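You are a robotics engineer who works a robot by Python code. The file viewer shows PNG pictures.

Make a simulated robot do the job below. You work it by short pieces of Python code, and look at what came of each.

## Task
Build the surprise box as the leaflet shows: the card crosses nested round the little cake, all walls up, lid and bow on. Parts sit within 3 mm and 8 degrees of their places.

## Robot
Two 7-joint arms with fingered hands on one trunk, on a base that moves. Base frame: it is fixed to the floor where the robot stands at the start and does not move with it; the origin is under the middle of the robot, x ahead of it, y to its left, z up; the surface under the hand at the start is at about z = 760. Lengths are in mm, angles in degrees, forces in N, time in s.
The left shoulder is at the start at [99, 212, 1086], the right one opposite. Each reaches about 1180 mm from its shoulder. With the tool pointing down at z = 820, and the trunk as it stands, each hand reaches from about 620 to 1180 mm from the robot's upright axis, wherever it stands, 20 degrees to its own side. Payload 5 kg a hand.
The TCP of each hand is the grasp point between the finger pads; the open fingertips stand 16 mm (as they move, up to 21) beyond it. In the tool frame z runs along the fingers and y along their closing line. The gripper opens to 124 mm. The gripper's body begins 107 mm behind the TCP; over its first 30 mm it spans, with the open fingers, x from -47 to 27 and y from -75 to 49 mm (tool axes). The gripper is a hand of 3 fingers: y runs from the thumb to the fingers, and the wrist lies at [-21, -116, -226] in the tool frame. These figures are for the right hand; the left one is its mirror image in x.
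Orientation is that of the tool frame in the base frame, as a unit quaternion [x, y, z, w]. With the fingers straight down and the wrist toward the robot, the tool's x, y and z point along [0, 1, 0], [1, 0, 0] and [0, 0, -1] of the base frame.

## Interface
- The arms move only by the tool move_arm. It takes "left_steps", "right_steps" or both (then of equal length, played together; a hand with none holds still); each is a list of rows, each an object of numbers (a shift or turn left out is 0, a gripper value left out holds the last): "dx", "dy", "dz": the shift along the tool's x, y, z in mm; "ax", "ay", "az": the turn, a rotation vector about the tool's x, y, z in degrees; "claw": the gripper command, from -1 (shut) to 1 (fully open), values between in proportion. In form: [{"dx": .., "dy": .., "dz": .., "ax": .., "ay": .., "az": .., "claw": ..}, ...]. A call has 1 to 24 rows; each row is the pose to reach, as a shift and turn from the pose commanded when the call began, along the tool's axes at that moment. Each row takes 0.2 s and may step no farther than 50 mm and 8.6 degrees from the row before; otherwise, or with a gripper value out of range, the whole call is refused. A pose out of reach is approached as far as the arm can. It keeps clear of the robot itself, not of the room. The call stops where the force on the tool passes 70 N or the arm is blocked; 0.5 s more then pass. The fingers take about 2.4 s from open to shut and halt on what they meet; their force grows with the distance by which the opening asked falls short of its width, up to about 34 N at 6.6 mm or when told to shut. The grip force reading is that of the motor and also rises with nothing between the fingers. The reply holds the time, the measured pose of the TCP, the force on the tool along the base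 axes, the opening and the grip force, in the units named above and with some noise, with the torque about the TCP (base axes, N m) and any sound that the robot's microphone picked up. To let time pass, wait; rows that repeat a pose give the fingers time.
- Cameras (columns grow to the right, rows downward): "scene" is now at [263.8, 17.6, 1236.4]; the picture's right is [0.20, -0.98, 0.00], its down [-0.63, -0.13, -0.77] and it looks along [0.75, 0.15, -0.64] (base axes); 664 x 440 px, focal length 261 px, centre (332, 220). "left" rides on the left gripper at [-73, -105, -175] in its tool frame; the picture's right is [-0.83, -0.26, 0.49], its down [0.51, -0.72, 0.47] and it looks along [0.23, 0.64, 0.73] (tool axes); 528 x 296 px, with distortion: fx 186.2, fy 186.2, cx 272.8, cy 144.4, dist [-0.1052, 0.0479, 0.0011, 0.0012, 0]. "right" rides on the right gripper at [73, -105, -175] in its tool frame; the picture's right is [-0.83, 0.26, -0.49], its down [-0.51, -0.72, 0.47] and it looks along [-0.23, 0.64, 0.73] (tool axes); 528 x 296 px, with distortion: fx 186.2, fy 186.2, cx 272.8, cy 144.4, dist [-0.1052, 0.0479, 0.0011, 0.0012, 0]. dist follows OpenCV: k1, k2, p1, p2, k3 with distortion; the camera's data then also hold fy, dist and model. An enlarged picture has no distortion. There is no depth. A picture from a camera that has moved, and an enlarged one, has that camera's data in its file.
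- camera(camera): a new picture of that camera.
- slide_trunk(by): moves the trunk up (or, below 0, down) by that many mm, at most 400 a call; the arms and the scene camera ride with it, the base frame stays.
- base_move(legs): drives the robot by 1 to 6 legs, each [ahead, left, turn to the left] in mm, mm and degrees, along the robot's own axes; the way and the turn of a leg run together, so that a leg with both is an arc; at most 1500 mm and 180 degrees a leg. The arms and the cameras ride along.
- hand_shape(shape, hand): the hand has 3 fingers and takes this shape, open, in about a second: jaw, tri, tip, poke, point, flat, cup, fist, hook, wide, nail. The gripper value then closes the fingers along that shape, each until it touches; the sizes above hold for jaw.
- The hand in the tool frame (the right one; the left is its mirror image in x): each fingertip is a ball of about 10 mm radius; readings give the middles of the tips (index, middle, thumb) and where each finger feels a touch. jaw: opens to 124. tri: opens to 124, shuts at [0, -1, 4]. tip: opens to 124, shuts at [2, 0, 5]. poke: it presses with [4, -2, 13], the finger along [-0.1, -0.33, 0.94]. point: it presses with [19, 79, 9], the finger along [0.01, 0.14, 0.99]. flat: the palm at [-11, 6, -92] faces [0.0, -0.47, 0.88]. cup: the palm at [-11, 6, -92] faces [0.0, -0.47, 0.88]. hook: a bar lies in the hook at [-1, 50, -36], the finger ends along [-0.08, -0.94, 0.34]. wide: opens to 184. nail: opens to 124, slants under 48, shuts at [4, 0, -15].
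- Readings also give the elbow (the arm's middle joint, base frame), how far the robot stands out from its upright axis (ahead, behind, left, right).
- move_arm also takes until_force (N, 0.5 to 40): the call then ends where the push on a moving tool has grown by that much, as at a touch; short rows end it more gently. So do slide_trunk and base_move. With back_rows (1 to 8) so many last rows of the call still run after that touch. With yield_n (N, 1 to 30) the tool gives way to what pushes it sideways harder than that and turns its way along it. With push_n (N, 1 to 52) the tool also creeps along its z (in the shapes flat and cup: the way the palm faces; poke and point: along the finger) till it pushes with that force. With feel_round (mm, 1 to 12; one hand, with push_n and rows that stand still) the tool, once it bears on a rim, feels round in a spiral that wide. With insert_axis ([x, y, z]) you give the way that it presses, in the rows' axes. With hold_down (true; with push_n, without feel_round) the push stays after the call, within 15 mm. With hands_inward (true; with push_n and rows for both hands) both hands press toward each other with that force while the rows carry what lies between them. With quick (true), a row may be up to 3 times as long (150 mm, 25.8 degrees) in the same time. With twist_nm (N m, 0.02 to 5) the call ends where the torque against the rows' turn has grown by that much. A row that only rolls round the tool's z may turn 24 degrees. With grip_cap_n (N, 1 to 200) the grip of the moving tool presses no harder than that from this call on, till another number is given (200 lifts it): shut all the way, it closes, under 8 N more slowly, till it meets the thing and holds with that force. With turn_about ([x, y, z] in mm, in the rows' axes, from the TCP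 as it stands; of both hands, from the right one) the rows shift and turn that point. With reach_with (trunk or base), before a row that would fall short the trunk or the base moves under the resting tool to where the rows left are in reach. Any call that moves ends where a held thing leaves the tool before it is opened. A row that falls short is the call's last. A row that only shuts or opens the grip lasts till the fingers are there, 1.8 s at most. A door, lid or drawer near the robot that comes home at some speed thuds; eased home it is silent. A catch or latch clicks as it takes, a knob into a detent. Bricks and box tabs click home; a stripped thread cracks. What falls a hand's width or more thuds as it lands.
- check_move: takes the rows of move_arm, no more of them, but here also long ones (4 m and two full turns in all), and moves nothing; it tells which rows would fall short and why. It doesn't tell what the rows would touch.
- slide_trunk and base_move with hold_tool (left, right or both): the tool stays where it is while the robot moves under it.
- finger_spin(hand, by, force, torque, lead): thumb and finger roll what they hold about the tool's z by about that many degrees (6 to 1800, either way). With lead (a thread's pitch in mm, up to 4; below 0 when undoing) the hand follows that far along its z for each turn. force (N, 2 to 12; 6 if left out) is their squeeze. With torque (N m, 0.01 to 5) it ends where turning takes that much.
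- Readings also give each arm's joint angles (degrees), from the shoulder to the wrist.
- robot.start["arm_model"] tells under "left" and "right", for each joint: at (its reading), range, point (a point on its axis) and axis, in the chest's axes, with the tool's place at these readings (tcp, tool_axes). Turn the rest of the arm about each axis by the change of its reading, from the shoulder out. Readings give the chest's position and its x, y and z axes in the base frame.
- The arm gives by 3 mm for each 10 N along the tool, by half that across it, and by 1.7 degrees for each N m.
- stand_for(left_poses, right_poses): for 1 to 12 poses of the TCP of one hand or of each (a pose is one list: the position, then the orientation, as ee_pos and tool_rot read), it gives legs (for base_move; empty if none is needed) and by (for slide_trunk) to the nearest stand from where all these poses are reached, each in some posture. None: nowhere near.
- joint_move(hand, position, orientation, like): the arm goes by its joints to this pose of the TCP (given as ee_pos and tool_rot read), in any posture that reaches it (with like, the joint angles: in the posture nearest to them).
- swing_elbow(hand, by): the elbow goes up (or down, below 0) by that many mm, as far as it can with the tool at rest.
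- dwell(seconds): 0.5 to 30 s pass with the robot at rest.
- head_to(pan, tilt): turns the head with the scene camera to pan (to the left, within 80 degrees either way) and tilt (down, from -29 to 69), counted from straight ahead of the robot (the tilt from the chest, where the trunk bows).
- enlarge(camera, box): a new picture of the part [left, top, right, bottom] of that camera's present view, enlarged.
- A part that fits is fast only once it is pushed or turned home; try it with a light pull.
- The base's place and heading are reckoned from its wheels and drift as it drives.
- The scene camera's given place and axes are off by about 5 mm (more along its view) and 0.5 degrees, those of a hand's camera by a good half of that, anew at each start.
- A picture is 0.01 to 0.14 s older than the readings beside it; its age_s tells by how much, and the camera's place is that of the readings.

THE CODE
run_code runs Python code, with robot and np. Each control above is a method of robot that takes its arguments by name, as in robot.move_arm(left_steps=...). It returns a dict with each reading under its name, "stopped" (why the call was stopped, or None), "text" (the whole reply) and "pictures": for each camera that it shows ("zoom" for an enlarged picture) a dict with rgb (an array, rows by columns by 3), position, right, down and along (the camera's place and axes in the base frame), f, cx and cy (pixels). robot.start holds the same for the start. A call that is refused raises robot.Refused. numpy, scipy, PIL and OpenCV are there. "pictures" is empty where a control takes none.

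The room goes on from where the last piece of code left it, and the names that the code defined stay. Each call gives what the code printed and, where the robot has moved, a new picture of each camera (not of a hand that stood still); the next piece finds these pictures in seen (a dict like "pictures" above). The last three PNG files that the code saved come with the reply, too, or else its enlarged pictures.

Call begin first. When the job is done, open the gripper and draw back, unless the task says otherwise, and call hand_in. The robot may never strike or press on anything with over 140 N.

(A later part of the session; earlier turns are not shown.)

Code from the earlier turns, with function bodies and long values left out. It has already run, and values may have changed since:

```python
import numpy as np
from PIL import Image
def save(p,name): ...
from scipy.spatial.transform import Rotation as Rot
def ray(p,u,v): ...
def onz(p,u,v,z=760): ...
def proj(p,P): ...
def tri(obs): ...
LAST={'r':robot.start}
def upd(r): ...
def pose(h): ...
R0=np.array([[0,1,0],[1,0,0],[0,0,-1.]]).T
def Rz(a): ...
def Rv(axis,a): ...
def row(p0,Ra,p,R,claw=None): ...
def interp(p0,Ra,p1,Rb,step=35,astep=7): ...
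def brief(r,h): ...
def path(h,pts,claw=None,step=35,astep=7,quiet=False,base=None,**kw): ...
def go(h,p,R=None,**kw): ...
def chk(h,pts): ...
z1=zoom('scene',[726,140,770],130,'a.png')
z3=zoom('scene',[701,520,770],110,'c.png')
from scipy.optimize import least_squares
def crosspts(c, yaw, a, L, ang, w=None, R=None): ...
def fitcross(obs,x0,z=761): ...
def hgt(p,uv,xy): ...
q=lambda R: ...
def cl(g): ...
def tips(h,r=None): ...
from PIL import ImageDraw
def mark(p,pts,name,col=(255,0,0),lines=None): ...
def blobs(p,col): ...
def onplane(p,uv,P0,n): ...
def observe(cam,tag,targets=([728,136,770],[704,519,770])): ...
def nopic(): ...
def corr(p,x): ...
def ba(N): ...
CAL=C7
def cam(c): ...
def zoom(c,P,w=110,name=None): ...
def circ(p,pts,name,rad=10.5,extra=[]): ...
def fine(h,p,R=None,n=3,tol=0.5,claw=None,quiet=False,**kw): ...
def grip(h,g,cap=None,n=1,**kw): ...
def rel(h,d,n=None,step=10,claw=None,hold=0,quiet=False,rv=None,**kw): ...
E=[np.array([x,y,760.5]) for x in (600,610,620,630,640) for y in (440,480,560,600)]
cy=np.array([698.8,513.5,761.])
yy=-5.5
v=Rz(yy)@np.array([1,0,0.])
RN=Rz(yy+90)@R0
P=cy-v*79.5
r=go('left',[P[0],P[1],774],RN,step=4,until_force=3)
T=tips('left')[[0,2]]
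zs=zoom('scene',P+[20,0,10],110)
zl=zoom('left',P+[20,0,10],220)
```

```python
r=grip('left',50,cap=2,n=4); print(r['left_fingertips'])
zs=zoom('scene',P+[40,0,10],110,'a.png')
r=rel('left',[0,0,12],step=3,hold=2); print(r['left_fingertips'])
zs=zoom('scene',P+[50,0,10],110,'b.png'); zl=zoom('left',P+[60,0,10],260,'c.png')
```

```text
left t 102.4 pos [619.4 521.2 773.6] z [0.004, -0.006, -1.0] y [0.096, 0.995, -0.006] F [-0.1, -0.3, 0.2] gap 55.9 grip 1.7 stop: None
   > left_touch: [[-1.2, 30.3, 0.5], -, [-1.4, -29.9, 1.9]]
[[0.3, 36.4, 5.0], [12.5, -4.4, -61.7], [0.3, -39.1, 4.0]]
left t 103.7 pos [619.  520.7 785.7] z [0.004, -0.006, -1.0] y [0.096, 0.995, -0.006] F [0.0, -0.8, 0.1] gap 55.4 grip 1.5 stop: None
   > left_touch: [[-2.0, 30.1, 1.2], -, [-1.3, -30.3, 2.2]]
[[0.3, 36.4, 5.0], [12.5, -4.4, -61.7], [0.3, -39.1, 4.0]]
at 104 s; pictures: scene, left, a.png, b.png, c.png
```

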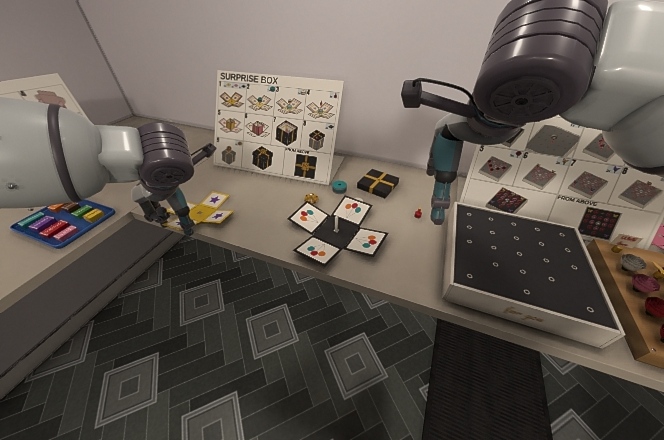

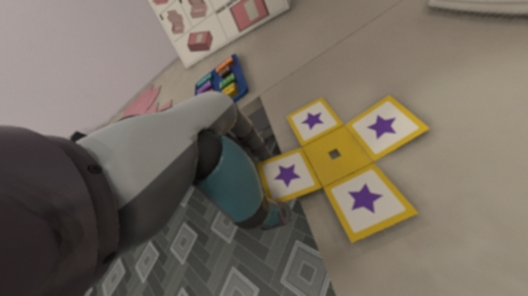

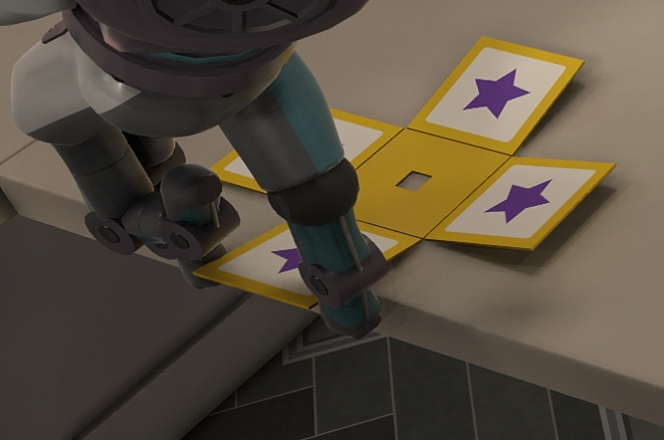

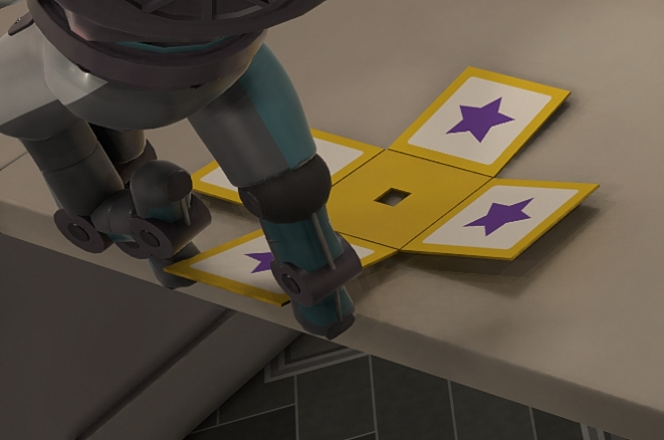

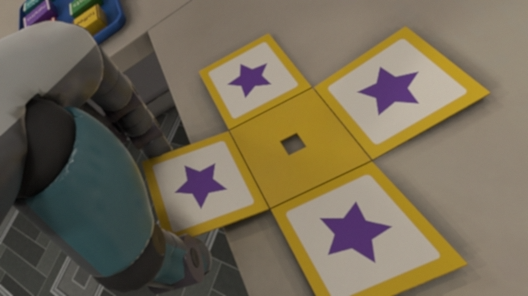

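```python
from scipy.ndimage import map_coordinates, gaussian_filter
DIM={'yellow':dict(a=61.0,L=62.0,w=60.0,m=6.0,hole=11.6),'pink':dict(a=75.,L=71.,w=74.,m=6.5,hole=11.6),'black':dict(a=88.8,L=80.2,w=87.4,m=7.,hole=0)}
def cness(p,kind):
    im=p['rgb'].astype(float)+1; R,G,B=im[...,0],im[...,1],im[...,2]
    if kind=='yellow': c=np.clip(((G-B)/G-0.2)/0.5,0,1)*(R>G)*(G/R>0.62)*(R>50)
    elif kind=='pink': c=np.clip(((R-G)/R-0.12)/0.32,0,1)*(B>G*0.93)*(G/R>0.3)*(R>50)
    else:
        V=im.max(2); c=np.clip((115-V)/60,0,1)
    return c
def cR(x): return Rot.from_euler('ZYX',[x[3],x[4],x[5]],degrees=True).as_matrix()
def cedges(x,d,n=7):
    c=x[:3];M=cR(x);a,L,w,m=d['a'],d['L'],d['w'],d['m'];E=[]
    for k in range(4):
        Q=M@Rz(90*k); t=np.radians(x[6+k]); e=Q@np.array([np.cos(t),0,np.sin(t)]); s=Q[:,1]; o=c+Q[:,0]*a/2
        for f in np.linspace(0.15,0.85,n):
            E+=[(o+e*L*f+s*w/2,e,s),(o+e*L*f-s*w/2,e,-s),(o+e*L+s*w*(f-.5),s,e)]
            g=m+(L-2*m)*f; h=(w-2*m)*(f-.5)
            E+=[(o+e*g+s*(w/2-m),e,-s),(o+e*g-s*(w/2-m),e,s),(o+e*(L-m)+s*h,s,-e),(o+e*m+s*h,s,e)]
        if d['hole']:
            for f in(-.25,0,.25): E.append((c+Q[:,0]*d['hole']/2+s*d['hole']*f,s,-Q[:,0]))
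    return np.array(E)
def projN(p,P):
    q_=P-p['position']; z=q_@p['along']
    return np.stack([p['f']*(q_@p['right'])/z+p['cx'],p.get('fy',p['f'])*(q_@p['down'])/z+p['cy']],-1)
def efit(pics,kind,x0,free=range(10),dims=(),rads=(5,3,1.5,1),name=None,quiet=False):
    x=np.array(x0,float); d=dict(DIM[kind]); free=list(free); C=[cness(p,kind) for p in pics]
    for rad in rads:
        E=cedges(x,d); M=[]
        for p,c in zip(pics,C):
            uv=projN(p,E[:,0]); t=projN(p,E[:,0]+E[:,1])-uv; o=projN(p,E[:,0]+E[:,2])-uv
            nn=np.stack([-t[:,1],t[:,0]],1); nn/=np.linalg.norm(nn,axis=1)[:,None]; nn*=np.sign((nn*o).sum(1))[:,None]
            sc=p['f']/((x[:3]-p['position'])@p['along']); ss=np.arange(-rad*sc-1,rad*sc+1.01,0.5)
            S=uv[:,None]+ss[None,:,None]*nn[:,None]
            V=map_coordinates(c,[S[...,1],S[...,0]],order=1,cval=np.nan); idx=[];tg=[]
            for i in range(len(E)):
                j=np.where((V[i,:-1]>=.5)&(V[i,1:]<.5))[0]
                if len(j)==0: continue
                s_=ss[j]+0.5*(V[i,j]-.5)/(V[i,j]-V[i,j+1]); s_=s_[np.argmin(abs(s_))]
                idx.append(i); tg.append(uv[i]+nn[i]*s_)
            if idx: M.append((p,np.array(idx),np.array(tg),nn[idx],sc))
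        def f(y):
            xx=x.copy(); xx[free]=y[:len(free)]; dd=dict(d); dd.update({k:y[len(free)+i] for i,k in enumerate(dims)})
            E=cedges(xx,dd)
            return np.concatenate([((projN(p,E[idx,0])-tg)*nn).sum(1)/sc for p,idx,tg,nn,sc in M]+[(y[:len(free)]-np.array(x0)[free])*0.02])
        s=least_squares(f,np.concatenate([x[free],[d[k] for k in dims]]),loss='cauchy',f_scale=max(0.3,rad/4))
        x[free]=s.x[:len(free)]; d.update({k:s.x[len(free)+i] for i,k in enumerate(dims)})
    if not quiet: print(kind,'xyz',x[:3],'yaw,pitch,roll',x[3:6],'walls',x[6:],'n',[len(m[1]) for m in M],'med',np.median(abs(s.fun)).round(2),{k:round(float(d[k]),2) for k in dims})
    if name:
        ims=[]
        for p in pics:
            im=Image.fromarray(p['rgb']); dr=ImageDraw.Draw(im)
            for u_,v_ in projN(p,cedges(x,d)[:,0]): dr.ellipse([u_-1,v_-1,u_+1,v_+1],fill=(0,255,0))
            ims.append(im)
        W=Image.new('RGB',(sum(i.width for i in ims),max(i.height for i in ims))); o=0
        for i in ims: W.paste(i,(o,0)); o+=i.width
        W.save(name)
    return x
xB=efit([corr(z1,CAL['scene'])],'black',[727.3,133.5,761.5,-16.4,0,0,13.5,13.5,13.5,13.5],free=[0,1,3,6,7,8,9],dims=('a','L','w','m'))
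xY=efit([corr(z3,CAL['scene'])],'yellow',[704,512.5,761.5,-5.6,0,0,13.5,13.5,13.5,13.5],free=[0,1,3,6,7,8,9],dims=('a','L','w','m','hole'))
xY=efit([zs,zl],'yellow',[698.8,513.5,765,-5.5,5,0,12,0,12,12],name='a.png')
xY=efit([zl],'yellow',xY)
```

```text
black xyz [727.3 133.9 761.5] yaw,pitch,roll [-16.3   0.    0. ] walls [14.2 14.2 13.9 13.9] n [156] med 0.04 {'a': 89.63, 'L': 79.58, 'w': 87.98, 'm': 5.59}
yellow xyz [704.1 512.9 761.5] yaw,pitch,roll [-5.6  0.   0. ] walls [14.  13.9 13.9 14. ] n [206] med 0.12 {'a': 60.68, 'L': 62.66, 'w': 61.01, 'm': 6.15, 'hole': 10.69}
yellow xyz [698.  513.3 763.8] yaw,pitch,roll [-5.   6.   0.9] walls [11.9  1.4 13.3 12.6] n [141, 200] med 0.31 {}
yellow xyz [697.9 512.5 765.2] yaw,pitch,roll [-4.8  5.7  1.3] walls [11.5  0.6 16.6 14.9] n [201] med 0.21 {}
at 104 s; pictures: a.png
```

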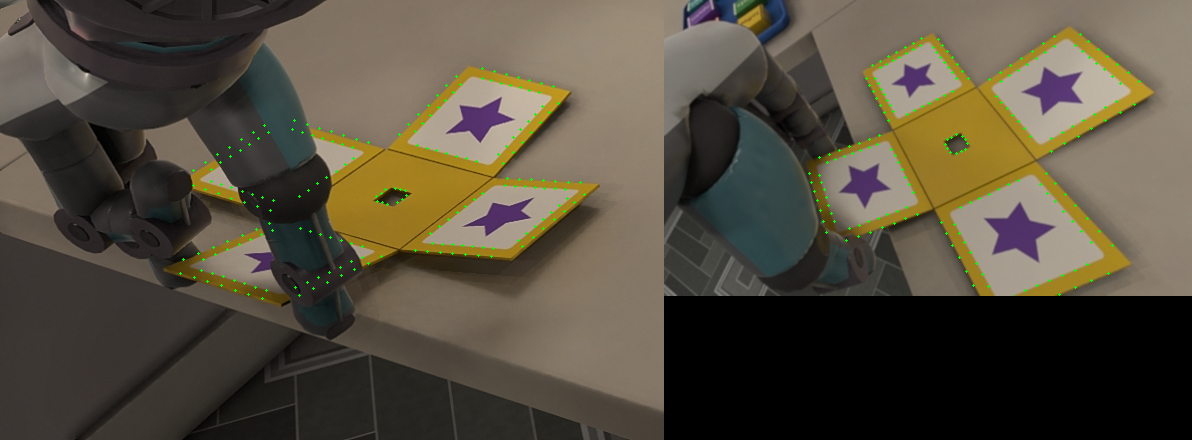

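```python
DIM['black'].update(a=89.6,L=79.6,w=88.,m=5.6); DIM['yellow'].update(a=60.8,L=62.5,w=60.8,m=6.1,hole=10.8)
r=grip('left',48,cap=5,n=3); print(r['left_fingertips'])
r=rel('left',[0,0,12],step=3,hold=2); print(r['left_fingertips'])
zs=zoom('scene',P+[60,0,10],110); zl=zoom('left',P+[70,0,10],260)
x0=xY.copy(); x0[2]+=4; x0[4]+=4
xY=efit([zs,zl],'yellow',x0,rads=(8,5,3,1.5,1),name='a.png')
```

```text
left t 104.8 pos [619.  520.7 785.7] z [0.004, -0.006, -1.0] y [0.096, 0.995, -0.006] F [0.3, -0.5, 0.1] gap 46.0 grip 2.2 stop: None
   > left_touch: [[-2.0, 32.3, -14.7], -, [-1.3, -25.9, 1.2]]
[[-1.5, 31.7, 4.6], [13.8, -2.9, -68.8], [0.3, -35.2, 3.7]]
left t 106.2 pos [617.9 521.3 798.1] z [0.004, -0.006, -1.0] y [0.096, 0.995, -0.006] F [0.1, 0.5, 0.2] gap 46.7 grip 0.7 stop: None
   > left_touch: [[0.6, 35.1, -17.3], -, [-0.8, -26.1, 1.3]]
[[0.3, 32.4, 4.6], [13.5, -5.8, -59.0], [0.2, -35.8, 3.6]]
yellow xyz [696.9 515.2 775.1] yaw,pitch,roll [-6.4 12.  12.2] walls [11.3  0.5 14.7 12.3] n [155, 194] med 0.29 {}
at 106 s; pictures: scene, left, a.png
```

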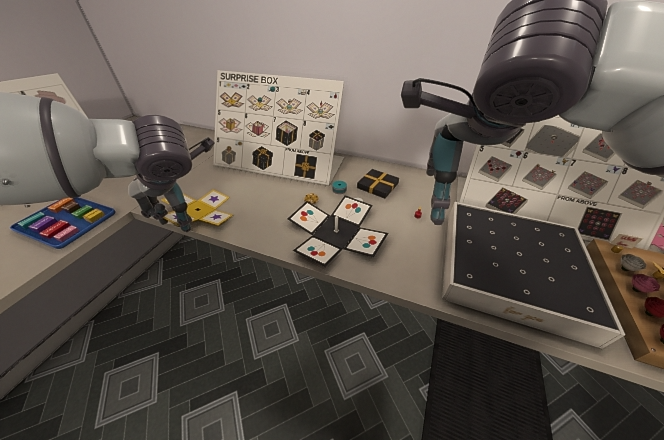

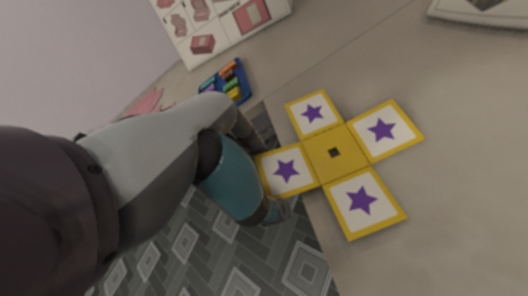

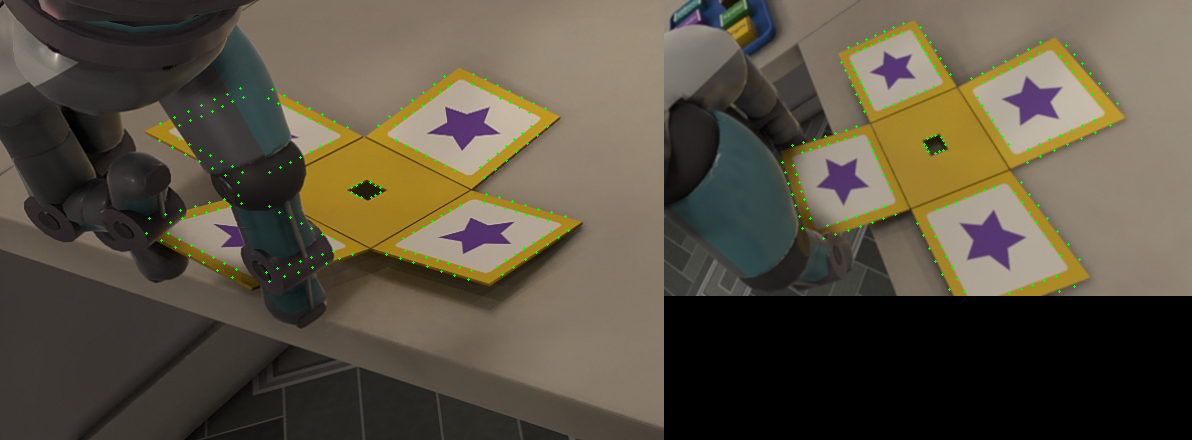

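```python
r=rel('left',[0,0,-20],step=4,hold=1)
r=grip('left',78,n=2)
r=fine('left',[P[0],P[1],775.5],RN,n=2)
zs=zoom('scene',P+[60,0,10],110); zl=zoom('left',P+[70,0,10],260)
xY=efit([zs,zl],'yellow',[698,513,761.5,-5.5,0,0,12,1,13,12],free=[0,1,3,6,7,8,9],rads=(8,5,3,1.5,1),name='a.png')
```

```text
left t 107.6 pos [619.8 521.1 777.8] z [0.004, -0.006, -1.0] y [0.096, 0.995, -0.006] F [0.5, -0.1, -0.1] gap 46.7 grip 0.6 stop: None
   > left_touch: [[0.0, 35.2, -18.7], -, [-1.7, -25.5, 0.9]]
left t 109.4 pos [619.7 521.2 778. ] z [0.004, -0.006, -1.0] y [0.096, 0.995, -0.006] F [0.4, 0.5, -1.0] gap 79.7 grip 0.1 stop: None
left t 110.8 pos [620.8 521.5 774. ] z [0.006, 0.004, -1.0] y [0.096, 0.995, 0.004] F [-0.3, 0.4, 0.2] gap 79.7 grip 0.1 stop: None
yellow xyz [699.9 510.5 761.5] yaw,pitch,roll [-5.6  0.   0. ] walls [10.2 -0.2 12.7 11.7] n [159, 191] med 0.25 {}
at 111 s; pictures: scene, left, a.png
```

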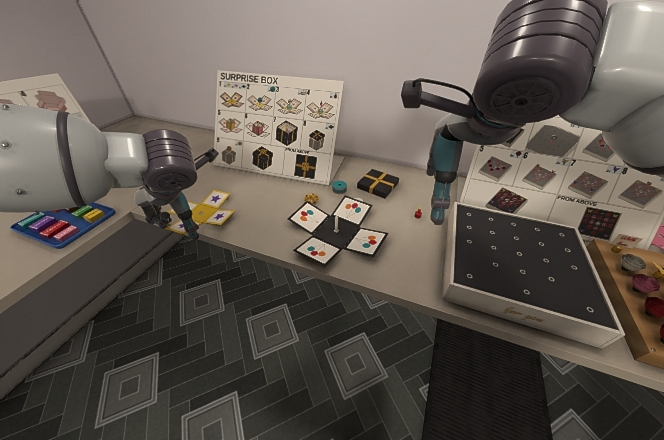

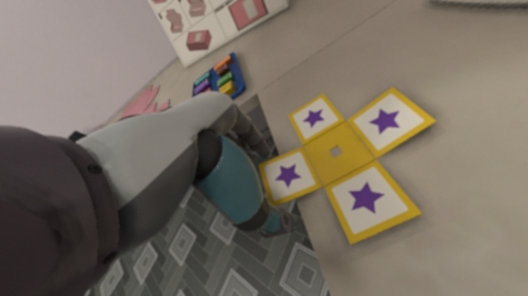

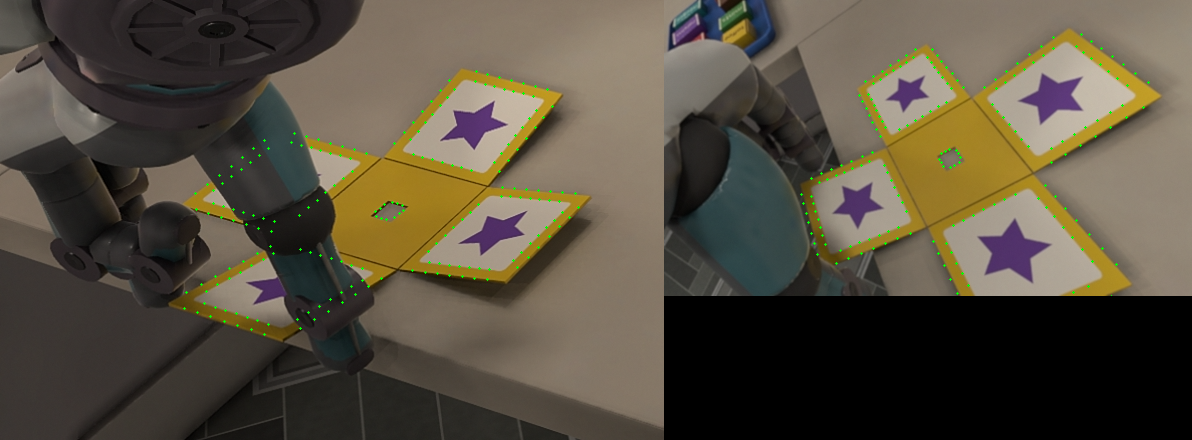

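```python
cy=np.array([699.9,510.5,761.]); P=cy-v*80
r=fine('left',[P[0],P[1],775.3],RN,n=2)
r=grip('left',50,cap=2,n=3); print(r['left_fingertips'])
r=rel('left',[0,0,6],step=3,hold=1)
p0,Ra=pose('left'); c1=np.array([745,440,761.]); pts=[]
for s_ in np.linspace(0,1,21)[1:]:
    Q=Rz(-100.7*s_); pts.append((cy+(c1-cy)*s_+Q@(p0-cy),Q@Ra))
c=robot.check_move(left_steps=[row(p0,Ra,a,b) for a,b in pts])['text']; print(c)
if 'every row is in reach' in c and LAST['r']['left_grip_force']>0.8:
    r=path('left',pts,step=14,astep=3)
zs=zoom('scene',c1,130,'a.png')
```

```text
left t 112.2 pos [621.8 517.8 774.2] z [-0.004, 0.002, -1.0] y [0.094, 0.996, 0.002] F [0.4, 0.9, -1.3] gap 79.7 grip 0.1 stop: None
left t 113.6 pos [621.8 517.7 774.2] z [-0.004, 0.002, -1.0] y [0.094, 0.996, 0.002] F [0.3, 0.0, 0.8] gap 55.9 grip 2.1 stop: None
   > left_touch: [[-1.0, 27.0, 1.5], -, [0.0, -33.2, 1.6]]
[[-0.3, 34.8, 5.3], [12.6, -4.2, -61.2], [0.0, -41.6, 3.3]]
left t 114.5 pos [620.6 517.  781.4] z [-0.004, 0.002, -1.0] y [0.094, 0.996, 0.002] F [-1.2, -0.3, 0.7] gap 55.1 grip 1.9 stop: None
   > left_touch: [[-1.2, 27.3, 2.8], -, [-0.1, -32.3, 1.9]]
every row is in reach
left fingertips at the last pose, as now bent (base frame): [[800.0, 507.0, 777.0], [766.0, 531.0, 843.0], [726.0, 529.0, 779.0]]
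left t 123.2 pos [766.2 518.4 781.4] z [0.008, -0.001, -1.0] y [0.96, -0.282, 0.008] F [0.1, -0.6, -0.1] gap 54.9 grip 2.3 stop: None
   > left_touch: [[-1.4, 26.3, 2.2], -, [0.1, -32.6, 1.0]]
at 123 s; pictures: scene, left, a.png
```

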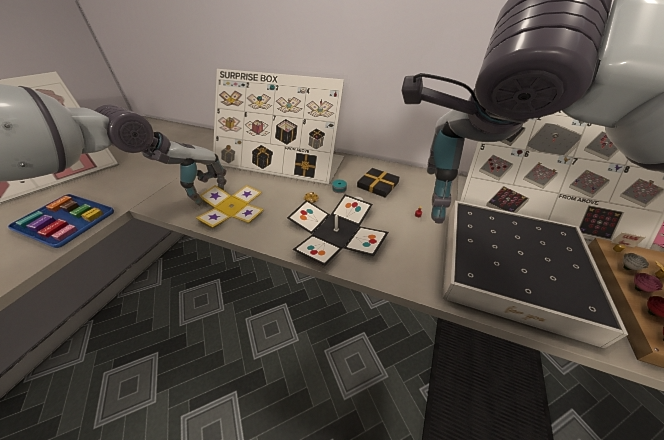

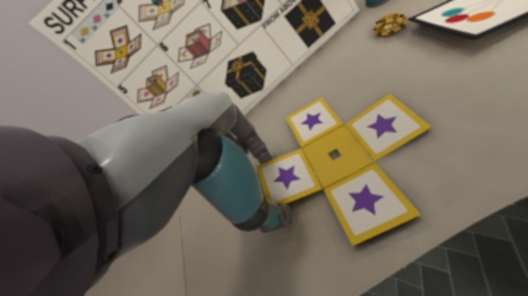

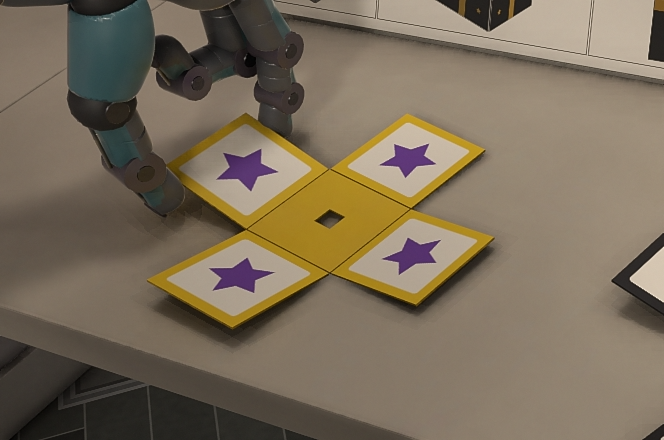

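```python
r=rel('left',[0,0,-4],step=2,hold=1)
r=grip('left',78,n=2)
r=rel('left',[0,0,80],step=20)
r=upd(robot.hand_shape(shape='jaw',hand='left')); r=grip('left',50,cap=200,n=2); print(r['left_fingertips'])
zs=zoom('scene',c1,110); zl=zoom('left',c1,220)
xY=efit([zs,zl],'yellow',[745,440,761.5,-16.3,0,0,0,12,12,10],free=[0,1,3,6,7,8,9],rads=(8,5,3,1.5,1),name='a.png')
Z=np.array([0,0,1.])
def Rscoop(out,a,fingers_out=True):
    out=np.array(out,float); a=np.radians(a)
    z=-out*np.sin(a)-Z*np.cos(a); y=out*np.cos(a)-Z*np.sin(a)
    if not fingers_out: y=-y
    return np.array([np.cross(y,z),y,z]).T
u=Rz(xY[3])@np.array([0,1,0.]); cy=np.array([xY[0],xY[1],760.5])
chk('left',[(cy+u*120+Z*100,Rscoop(u,25)),(cy+u*120+Z*60,Rscoop(u,50)),(cy+u*90+Z*30,Rscoop(u,50)),(cy+u*90+Z*120,Rscoop(u,90))]);
```

```text
left t 123.8 pos [766.8 517.4 778.5] z [0.008, -0.001, -1.0] y [0.96, -0.278, 0.008] F [1.3, 0.5, 0.2] gap 54.9 grip 2.1 stop: None
   > left_touch: [[-1.6, 26.9, 1.7], -, [-0.2, -33.1, 0.6]]
left t 125.4 pos [766.9 517.1 778.4] z [0.008, -0.001, -1.0] y [0.96, -0.278, 0.008] F [0.9, -0.5, 1.1] gap 79.5 grip 0.0 stop: None
left t 126.7 pos [768.7 517.  858.1] z [0.01, -0.003, -1.0] y [0.96, -0.278, 0.01] F [0.4, -0.8, -0.3] gap 79.4 grip 0.1 stop: None
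left t 129.8 pos [769.  516.8 857.9] z [0.01, -0.003, -1.0] y [0.961, -0.277, 0.01] F [0.5, 0.6, -0.2] gap 49.3 grip 0.1 stop: None
[[-8.6, 33.5, 4.8], [15.2, 34.6, 5.1], [0.5, -36.5, 2.9]]
yellow xyz [743.4 440.5 761.5] yaw,pitch,roll [-15.2   0.    0. ] walls [-0.8 11.1 10.1  8.7] n [204, 201] med 0.37 {}
every row is in reach
left fingertips at the last pose, as now bent (base frame): [[771.0, 520.0, 846.0], [749.0, 527.0, 846.0], [764.0, 525.0, 916.0]]
at 130 s; pictures: scene, left, a.png
```

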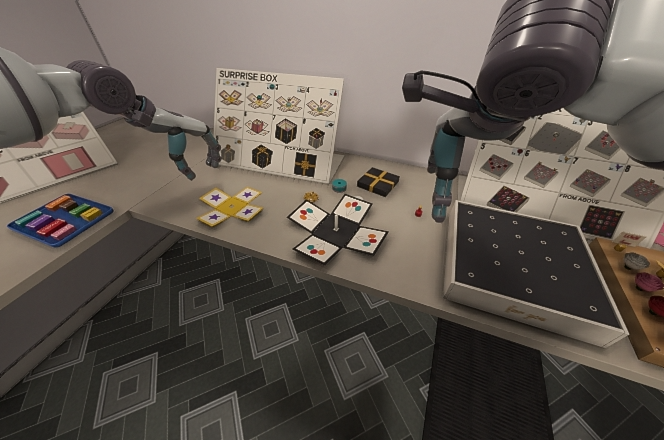

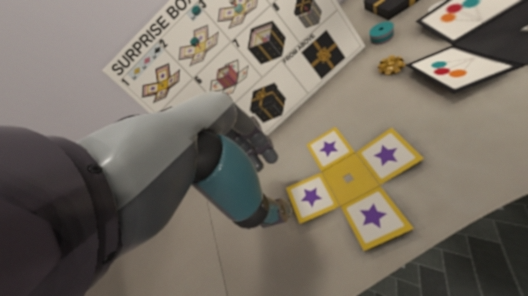

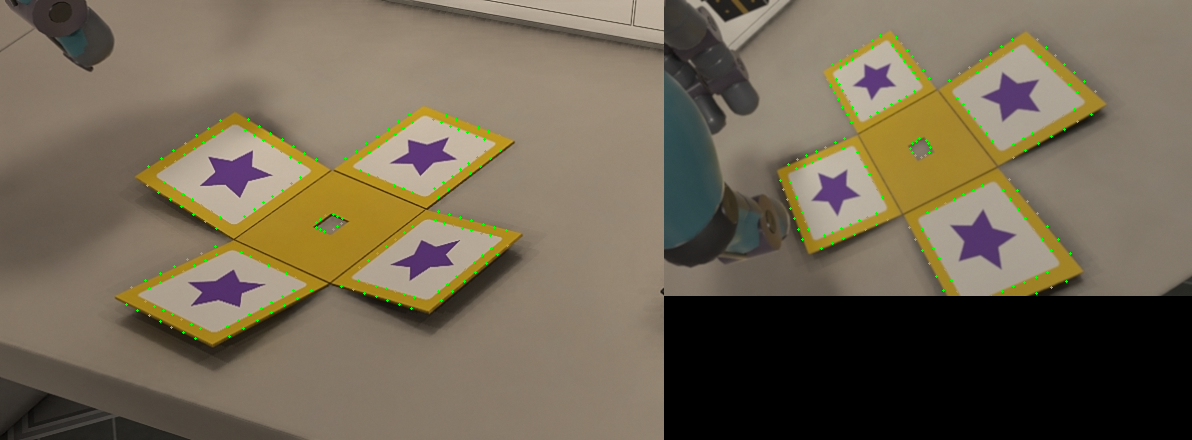

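```python
zb=zoom('scene',[727,134,770],130)
xB2=efit([zb],'black',xB,free=[0,1,3,6,7,8,9])
xY1=efit([zoom('scene',c1,110)],'yellow',xY,free=[0,1,3,6,7,8,9])
upd(robot.dwell(seconds=20))
xY1=efit([zoom('scene',c1,110)],'yellow',xY,free=[0,1,3,6,7,8,9])
xB2=efit([zoom('scene',[727,134,770],130)],'black',xB,free=[0,1,3,6,7,8,9]); nopic()
```

```text
black xyz [727.2 133.8 761.5] yaw,pitch,roll [-16.3   0.    0. ] walls [14.1 14.2 13.9 14. ] n [154] med 0.05 {}
yellow xyz [742.8 439.4 761.5] yaw,pitch,roll [-15.   0.   0.] walls [ 0.2 12.1 11.4 10. ] n [208] med 0.12 {}
yellow xyz [742.8 439.4 761.5] yaw,pitch,roll [-15.   0.   0.] walls [ 0.2 12.1 11.4 10. ] n [208] med 0.12 {}
black xyz [727.2 133.8 761.5] yaw,pitch,roll [-16.3   0.    0. ] walls [14.1 14.2 13.9 14. ] n [154] med 0.05 {}
at 150 s; pictures: scene, x.png
```

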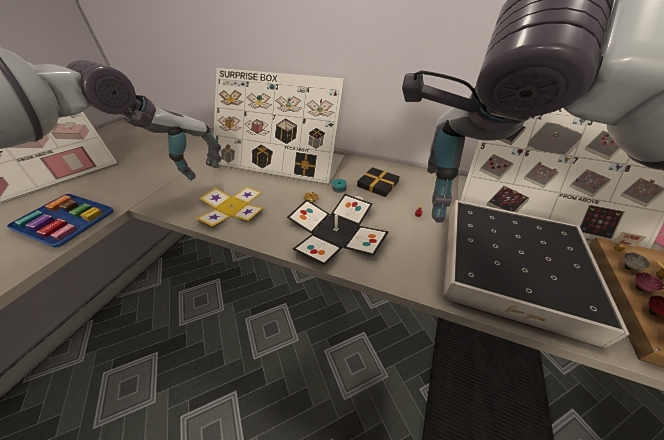

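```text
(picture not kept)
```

```python
xY=xY1; u=Rz(xY[3])@np.array([0,1,0.]); cy=np.array([xY[0],xY[1],760.5])
RS=Rscoop(u,50)
r=path('left',[(cy+u*120+Z*100,Rscoop(u,25)),(cy+u*100+Z*60,RS)],claw=cl(24)); print(r['left_fingertips'],r['left_elbow'],r['left_joint angles'])
Ft=np.array(r['left_fingertips'])[:2].mean(0); Ft[0]=0
def atF(P,R,F): return np.array(P)-R@F
r=fine('left',atF(cy+u*108+Z*20,RS,Ft),RS,n=1)
r=rel('left',[0,0,-14],step=2,until_force=1.5)
T=tips('left'); print(T,(T-cy)@u)
circ(zoom('scene',cy+u*70+Z*20,100),T,'a.png')
```

```text
left t 153.8 pos [767.7 536.5 819.5] z [-0.205, -0.737, -0.644] y [0.173, 0.62, -0.765] F [-0.3, 0.7, 0.2] gap 22.0 grip 0.0 stop: None
[[-7.9, 21.5, 5.0], [14.5, 22.1, 4.5], [0.6, -23.2, 3.7]] [341.9, 617.2, 1157.0] [-29.7, 118.9, 47.9, 69.9, 121.2, -78.0, 73.6]
left t 154.6 pos [765.5 533.1 801.6] z [-0.196, -0.74, -0.643] y [0.167, 0.621, -0.766] F [0.8, -1.2, 0.4] gap 22.0 grip 0.0 stop: None
left t 156.0 pos [766.9 531.8 796.2] z [-0.197, -0.737, -0.646] y [0.166, 0.624, -0.763] F [-0.6, 0.0, 0.2] gap 21.8 grip 0.1 stop: stopped in row 4 (left hand): the force on the tool changed by as much as was asked; the commanded pose now lies on the row's line, as far along as the tool got
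   > left_touch: [-, [15.3, 47.4, 1.7], -]
[[777.1 539.5 776.6]
 [755.5 544.8 777.4]
 [761.7 514.7 811.5]] [105.6 105.1  77.7]
at 156 s; pictures: scene, left, a.png
```

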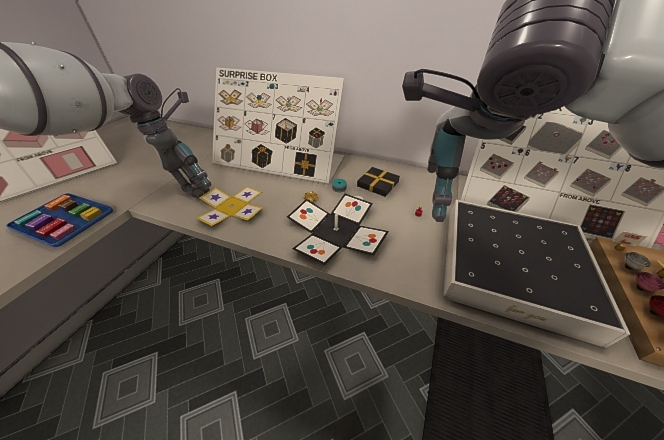

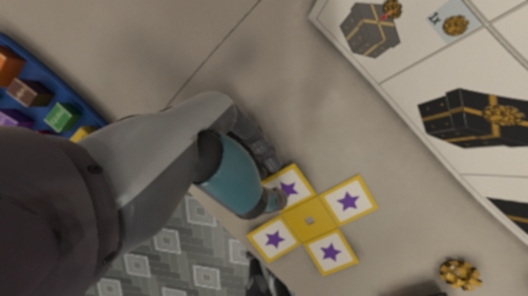

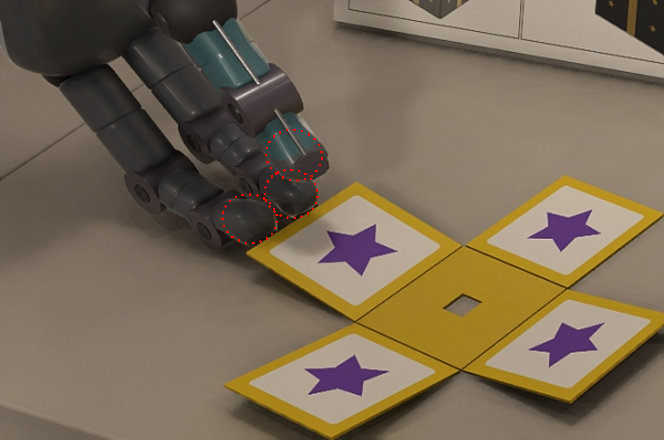

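```python
RS=Rscoop(u,27)
r=path('left',[(atF(cy+u*108+Z*30,Rscoop(u,50),Ft),Rscoop(u,50)),(atF(cy+u*108+Z*22,RS,Ft),RS)])
r=rel('left',[0,0,-16],step=2,until_force=1.5)
T=tips('left'); print(T,(T-cy)@u)
p,R=pose('left')
r=rel('left',-u*12+Z*1.0,step=3,hold=1)
T=tips('left'); print(T,(T-cy)@u)
zs=zoom('scene',cy+u*50+Z*20,110); xY1=efit([zs],'yellow',xY,free=[0,1,3,6,7,8,9],rads=(8,5,3,1.5,1),name='a.png')
```

```text
left t 157.4 pos [767.2 527.5 798.6] z [-0.114, -0.448, -0.887] y [0.225, 0.858, -0.462] F [-0.2, -0.6, -0.3] gap 22.1 grip 0.1 stop: None
left t 159.6 pos [766.4 528.9 785.7] z [-0.117, -0.44, -0.89] y [0.225, 0.862, -0.455] F [0.4, 0.0, 0.4] gap 22.1 grip 0.2 stop: stopped in row 8 (left hand): the force on the tool changed by as much as was asked; the commanded pose now lies on the row's line, as far along as the tool got
   > left_touch: [[-14.6, 22.2, 15.4], -, -]
[[778.3 543.2 771.4]
 [757.  549.3 770.1]
 [760.2 507.4 793. ]] [109.5 109.9  70.2]
left t 161.0 pos [762.9 515.1 784.3] z [-0.117, -0.44, -0.89] y [0.225, 0.862, -0.455] F [-0.1, 1.4, 1.1] gap 23.0 grip 0.1 stop: None
   > left_touch: [[-13.7, 23.2, 15.3], -, -]
[[776.2 529.9 769.9]
 [753.5 535.5 768.7]
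 [756.7 493.6 791.6]] [96.1 95.6 56. ]
yellow xyz [741.6 432.  761.5] yaw,pitch,roll [-14.7   0.    0. ] walls [ 0.2 12.1 11.5  9.9] n [202] med 0.14 {}
at 161 s; pictures: scene, left, a.png
```

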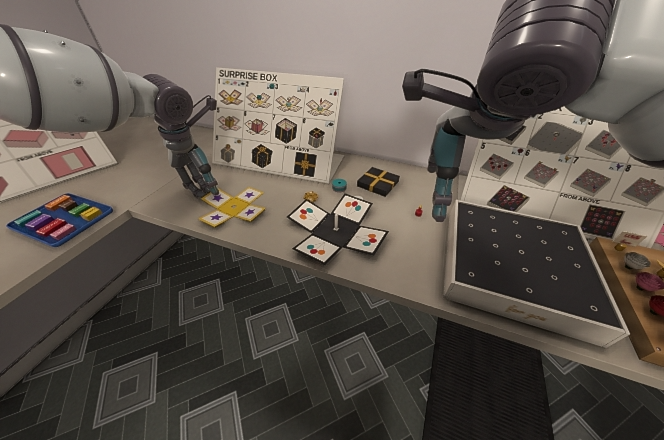

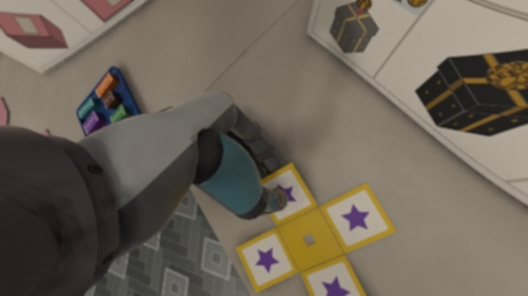

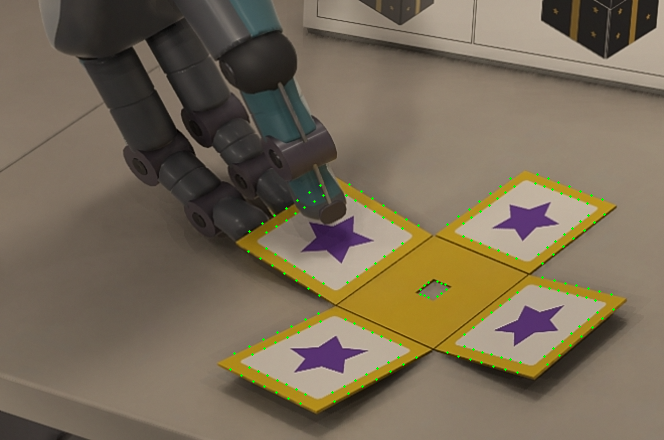

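```python
r=rel('left',-u*9+Z*9,step=3,hold=1)
T=tips('left'); print(T,(T-cy)@u)
zs=zoom('scene',cy+u*40+Z*20,110); x0=xY1.copy(); x0[:2]-=u[:2]*5
xY1=efit([zs],'yellow',x0,free=[0,1,3,5,6,7,8,9],rads=(8,5,3,1.5,1),name='a.png')
```

```text
left t 162.4 pos [761.1 507.  793.7] z [-0.119, -0.44, -0.89] y [0.224, 0.862, -0.455] F [-0.1, 0.8, 0.4] gap 22.7 grip 0.2 stop: None
[[773.1 521.1 779.7]
 [751.7 527.4 778.1]
 [754.9 485.5 801. ]] [86.8 87.4 47.7]
yellow xyz [740.1 425.3 761.5] yaw,pitch,roll [-14.2   0.    0. ] walls [ 0.2 11.9 11.5 10. ] n [204] med 0.12 {}
at 162 s; pictures: scene, left, a.png
```

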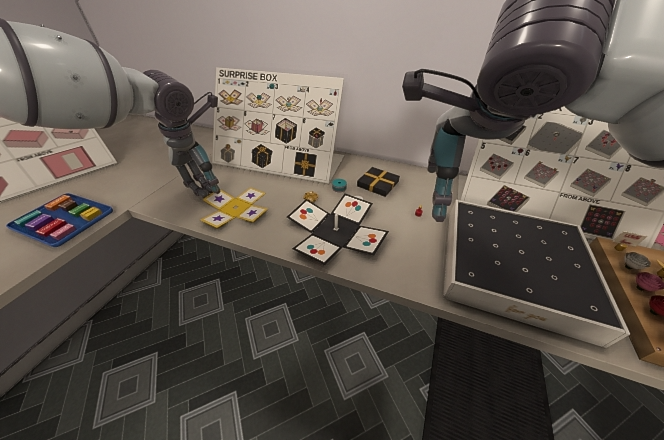

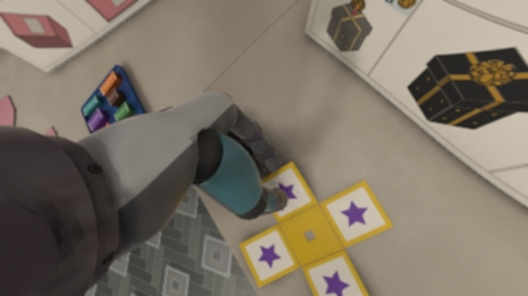

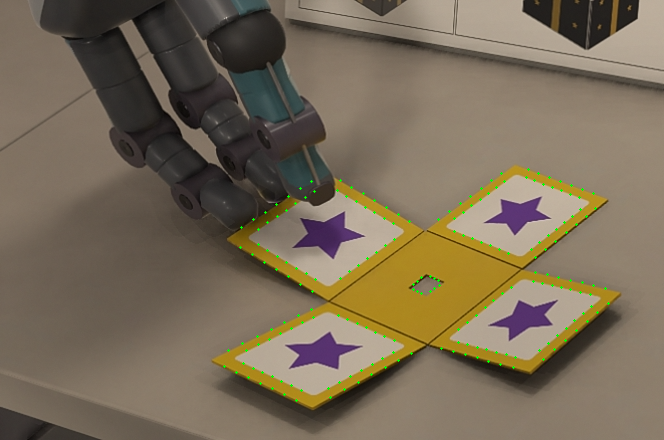

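```python
xY=xY1; u=Rz(xY[3])@np.array([0,1,0.]); cy=np.array([xY[0],xY[1],760.5])
RV=Rscoop(u,-1.0)
r=rel('left',u*6+Z*25)
r=path('left',[(cy+u*60+Z*45,RV)],claw=cl(74)); r=fine('left',cy+u*59+Z*30,RV,n=2); print(r['left_fingertips'])
r=rel('left',[0,0,-20],step=2,until_force=2)
T=tips('left'); print(T,(T-cy)@u)
circ(zoom('scene',cy+u*50+Z*20,110),T,'a.png')
```

```text
left t 163.5 pos [763.4 513.9 817.9] z [-0.118, -0.442, -0.889] y [0.225, 0.861, -0.457] F [0.1, -0.1, -0.4] gap 22.7 grip 0.0 stop: None
left t 164.9 pos [754.1 483.8 807.4] z [0.008, 0.017, -1.0] y [0.25, 0.968, 0.019] F [0.4, -1.0, -0.5] gap 74.9 grip 0.1 stop: None
left t 166.3 pos [754.8 483.9 789.8] z [0.006, 0.015, -1.0] y [0.248, 0.969, 0.016] F [-0.1, -1.1, 0.1] gap 75.7 grip 0.0 stop: None
[[-9.3, 45.5, 4.8], [15.2, 47.0, 5.3], [0.7, -48.4, 3.8]]
left t 168.5 pos [755.  483.5 777.8] z [0.006, 0.015, -1.0] y [0.248, 0.969, 0.016] F [0.4, 0.6, 0.4] gap 72.6 grip 0.1 stop: stopped in row 8 (left hand): the force on the tool changed by as much as was asked; the commanded pose now lies on the row's line, as far along as the tool got
[[775.3 525.3 773.8]
 [752.  532.9 773.2]
 [743.1 437.1 775.2]] [105.6 107.2  12.2]
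at 168 s; pictures: scene, left, a.png
```

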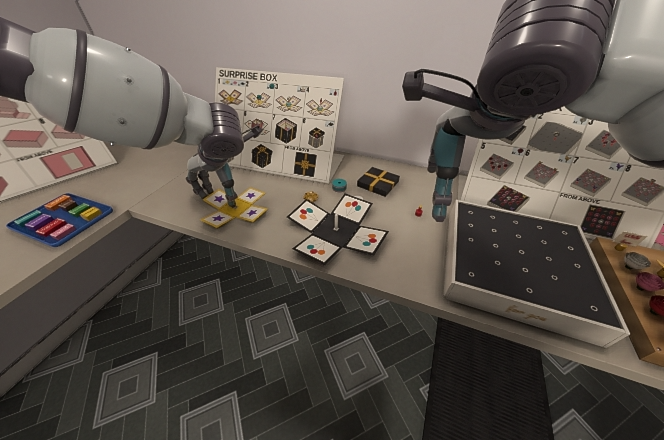

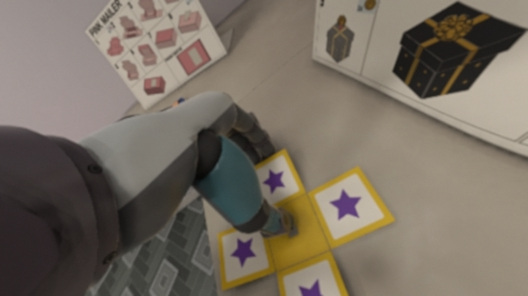

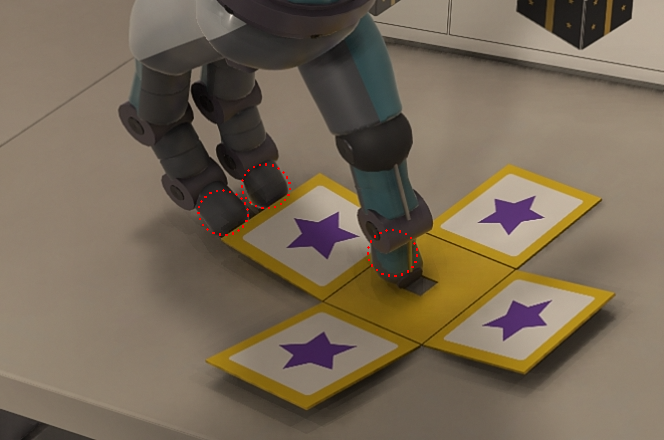

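```python
ax=np.cross(Z,u)  # rotation axis: + lowers the outer side
r=rel('left',[0,0,-2.3],rv=ax*1.5,n=2,hold=3); print(r.get('left_mean force'),r['left_fingertips']); T=tips('left'); print(T[:,2]-760.5,(T-cy)@u)
g0=74
p,R=pose('left')
rows=[row(p,R,p-u*d/2,R,cl(g0-d)) for d in np.arange(4,25,4)]; rows+=[rows[-1]]*2
r=upd(robot.move_arm(left_steps=rows,grip_cap_n=3)); brief(r,'left'); print(r.get('left_mean force'),r['left_fingertips']); T=tips('left'); print(T[:,2]-760.5,(T-cy)@u)
zs=zoom('scene',cy+u*40+Z*20,110); x0=xY.copy(); x0[7]=20
xY1=efit([zs],'yellow',x0,free=[0,1,3,5,6,7,8,9],rads=(8,5,3,1.5,1),name='a.png')
```

```text
left t 169.5 pos [756.1 482.8 775.9] z [0.001, -0.004, -1.0] y [0.248, 0.969, -0.004] F [0.1, 0.2, 1.9] gap 72.7 grip 0.0 stop: None
   > left_touch: [-, [12.8, 46.2, 15.9], -]
[0.4, 0.08, 2.39] [[-9.3, 45.5, 4.8], [15.2, 47.0, 5.3], [0.0, -47.9, 1.8]]
[10.5  9.9 13.8] [105.1 106.7  11.8]
left t 171.2 pos [752.8 471.4 776.6] z [0.0, -0.012, -1.0] y [0.248, 0.969, -0.012] F [0.3, 1.3, 3.3] gap 66.9 grip 2.9 stop: None
   > left_touch: [[-8.7, 35.9, -0.3], [12.4, 39.4, 9.3], [-4.5, -49.1, 16.0]]
[0.27, 1.08, 2.49] [[-8.9, 43.3, 4.7], [15.4, 44.3, 5.5], [-0.1, -43.1, 3.6]]
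[10.9 10.  13. ] [91.  92.1  4.7]
yellow xyz [737.6 416.4 761.5] yaw,pitch,roll [-14.6   0.    0. ] walls [ 0.7 14.8 11.5 10. ] n [194] med 0.11 {}
at 171 s; pictures: scene, left, a.png
```

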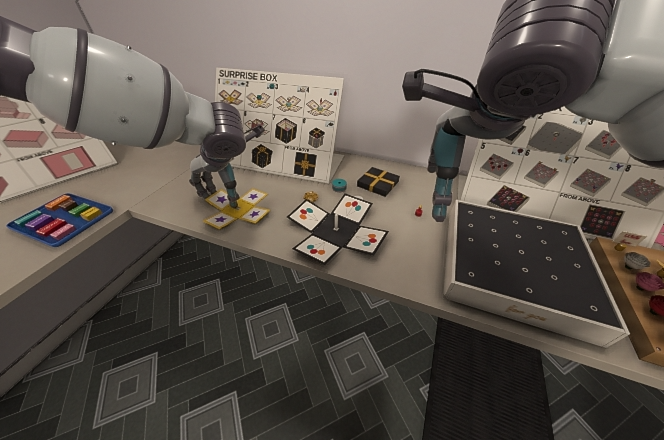

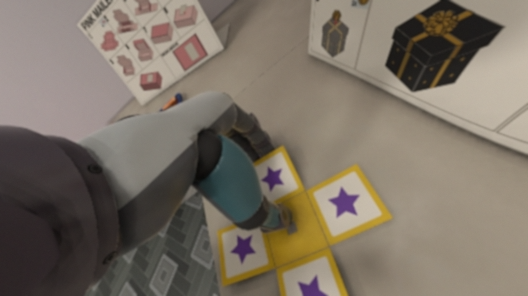

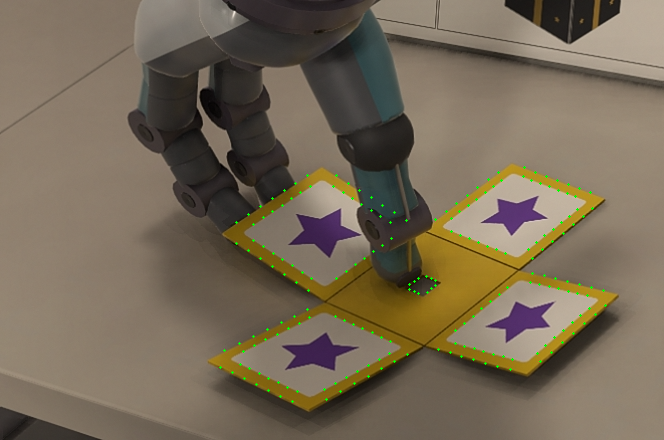

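```python
def rock(h,piv,axis,deg,n,claw=None,shift=(0,0,0),hold=1,check=False,**kw):
    p,R=pose(h); rows=[]
    for i in range(1,n+1):
        Q=Rv(axis,deg*i/n); rows.append(row(p,R,piv+Q@(p-piv)+np.array(shift)*i/n,Q@R,claw))
    rows+=[rows[-1]]*hold
    c=robot.check_move(**{h+'_steps':rows})['text']
    if check or 'every row is in reach' not in c: print(c); return None
    r=upd(robot.move_arm(**{h+'_steps':rows},**kw)); brief(r,h); return r
p,R=pose('left'); piv=p+R@np.array([0,-47,14.])
print(LAST['r']['left_joint angles'])
r=rock('left',piv,ax,-13,7,claw=cl(50),hold=2)
T=tips('left'); print(T[:,2]-760.5,(T-cy)@u,LAST['r'].get('left_mean force'),LAST['r']['left_joint angles'])
zs=zoom('scene',cy+u*30+Z*20,110); x0=xY1.copy(); x0[7]=28
xY1=efit([zs],'yellow',x0,free=[0,1,3,5,6,7,8,9],rads=(8,5,3,1.5,1),name='a.png')
```

```text
[-18.5, 130.5, 30.6, 103.5, 72.8, -74.9, 127.5]
left t 173.9 pos [750.9 467.8 787.2] z [0.053, 0.212, -0.976] y [0.244, 0.945, 0.218] F [-0.6, 0.0, -0.3] gap 49.0 grip 0.1 stop: stopped in row 9 (left hand): the held thing left the tool; the commanded pose is now the measured one
[29.9 29.9 15.3] [78.8 79.5  9.1] [0.05, -0.28, 0.49] [-21.1, 134.4, 31.6, 106.7, 63.7, -84.9, 136.0]
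yellow xyz [736.3 412.2 761.5] yaw,pitch,roll [-15.1   0.   -0. ] walls [ 0.8 35.7 11.5 10. ] n [196] med 0.12 {}
at 174 s; pictures: scene, left, a.png
```

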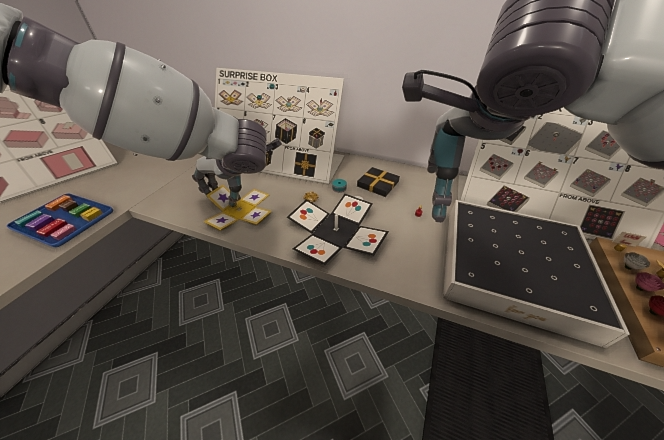

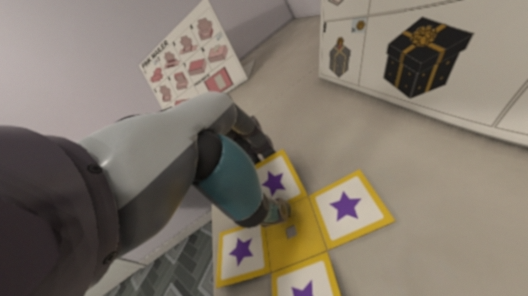

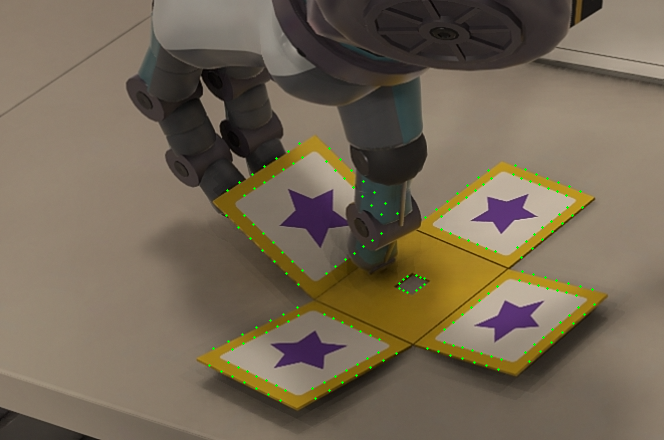

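```python
xY=xY1; u=Rz(xY[3])@np.array([0,1,0.]); cy=np.array([xY[0],xY[1],760.5])
T=tips('left'); print(T[:,2]-760.5,(T-cy)@u)
F49=np.array([0,34,5.]); F24=np.array([0,22,4.8])
pts=[(atF(cy+u*98+Z*33,Rscoop(u,-5),F49),Rscoop(u,-5)),(atF(cy+u*100+Z*30,Rscoop(u,20),F49),Rscoop(u,20)),(atF(cy+u*100+Z*27,Rscoop(u,42),F49),Rscoop(u,42))]
r=path('left',pts,step=10,astep=6)
RS=Rscoop(u,42)
r=path('left',[(atF(cy+u*96+Z*23,RS,F24),RS)],claw=cl(24),step=4)
r=fine('left',atF(cy+u*79+Z*20.7,RS,F24),RS,n=1)
T=tips('left'); print(T[:,2]-760.5,(T-cy)@u)
zs=zoom('scene',cy+u*30+Z*20,110); xY1=efit([zs],'yellow',xY,free=[0,1,3,5,6,7,8,9],rads=(8,5,3,1.5,1),name='a.png')
```

```text
[29.9 29.9 15.3] [92.5 92.9 22.7]
left t 176.4 pos [756.6 486.1 811.8] z [-0.177, -0.645, -0.743] y [0.195, 0.717, -0.669] F [-0.5, 0.6, -1.1] gap 49.5 grip 0.0 stop: None
left t 177.4 pos [759.8 494.8 802.9] z [-0.176, -0.647, -0.742] y [0.193, 0.716, -0.671] F [0.1, 1.0, -0.2] gap 28.6 grip 3.2 stop: None
left t 178.3 pos [753.  474.3 800.4] z [-0.174, -0.644, -0.745] y [0.194, 0.719, -0.667] F [-0.8, -1.1, -0.2] gap 24.8 grip 0.1 stop: None
[22.6 23.3 52.7] [77.2 77.2 44.9]
yellow xyz [735.6 409.2 761.5] yaw,pitch,roll [-14.4   0.   -0.1] walls [ 0.9 35.8 11.7  9.9] n [201] med 0.13 {}
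at 178 s; pictures: scene, left, a.png
```

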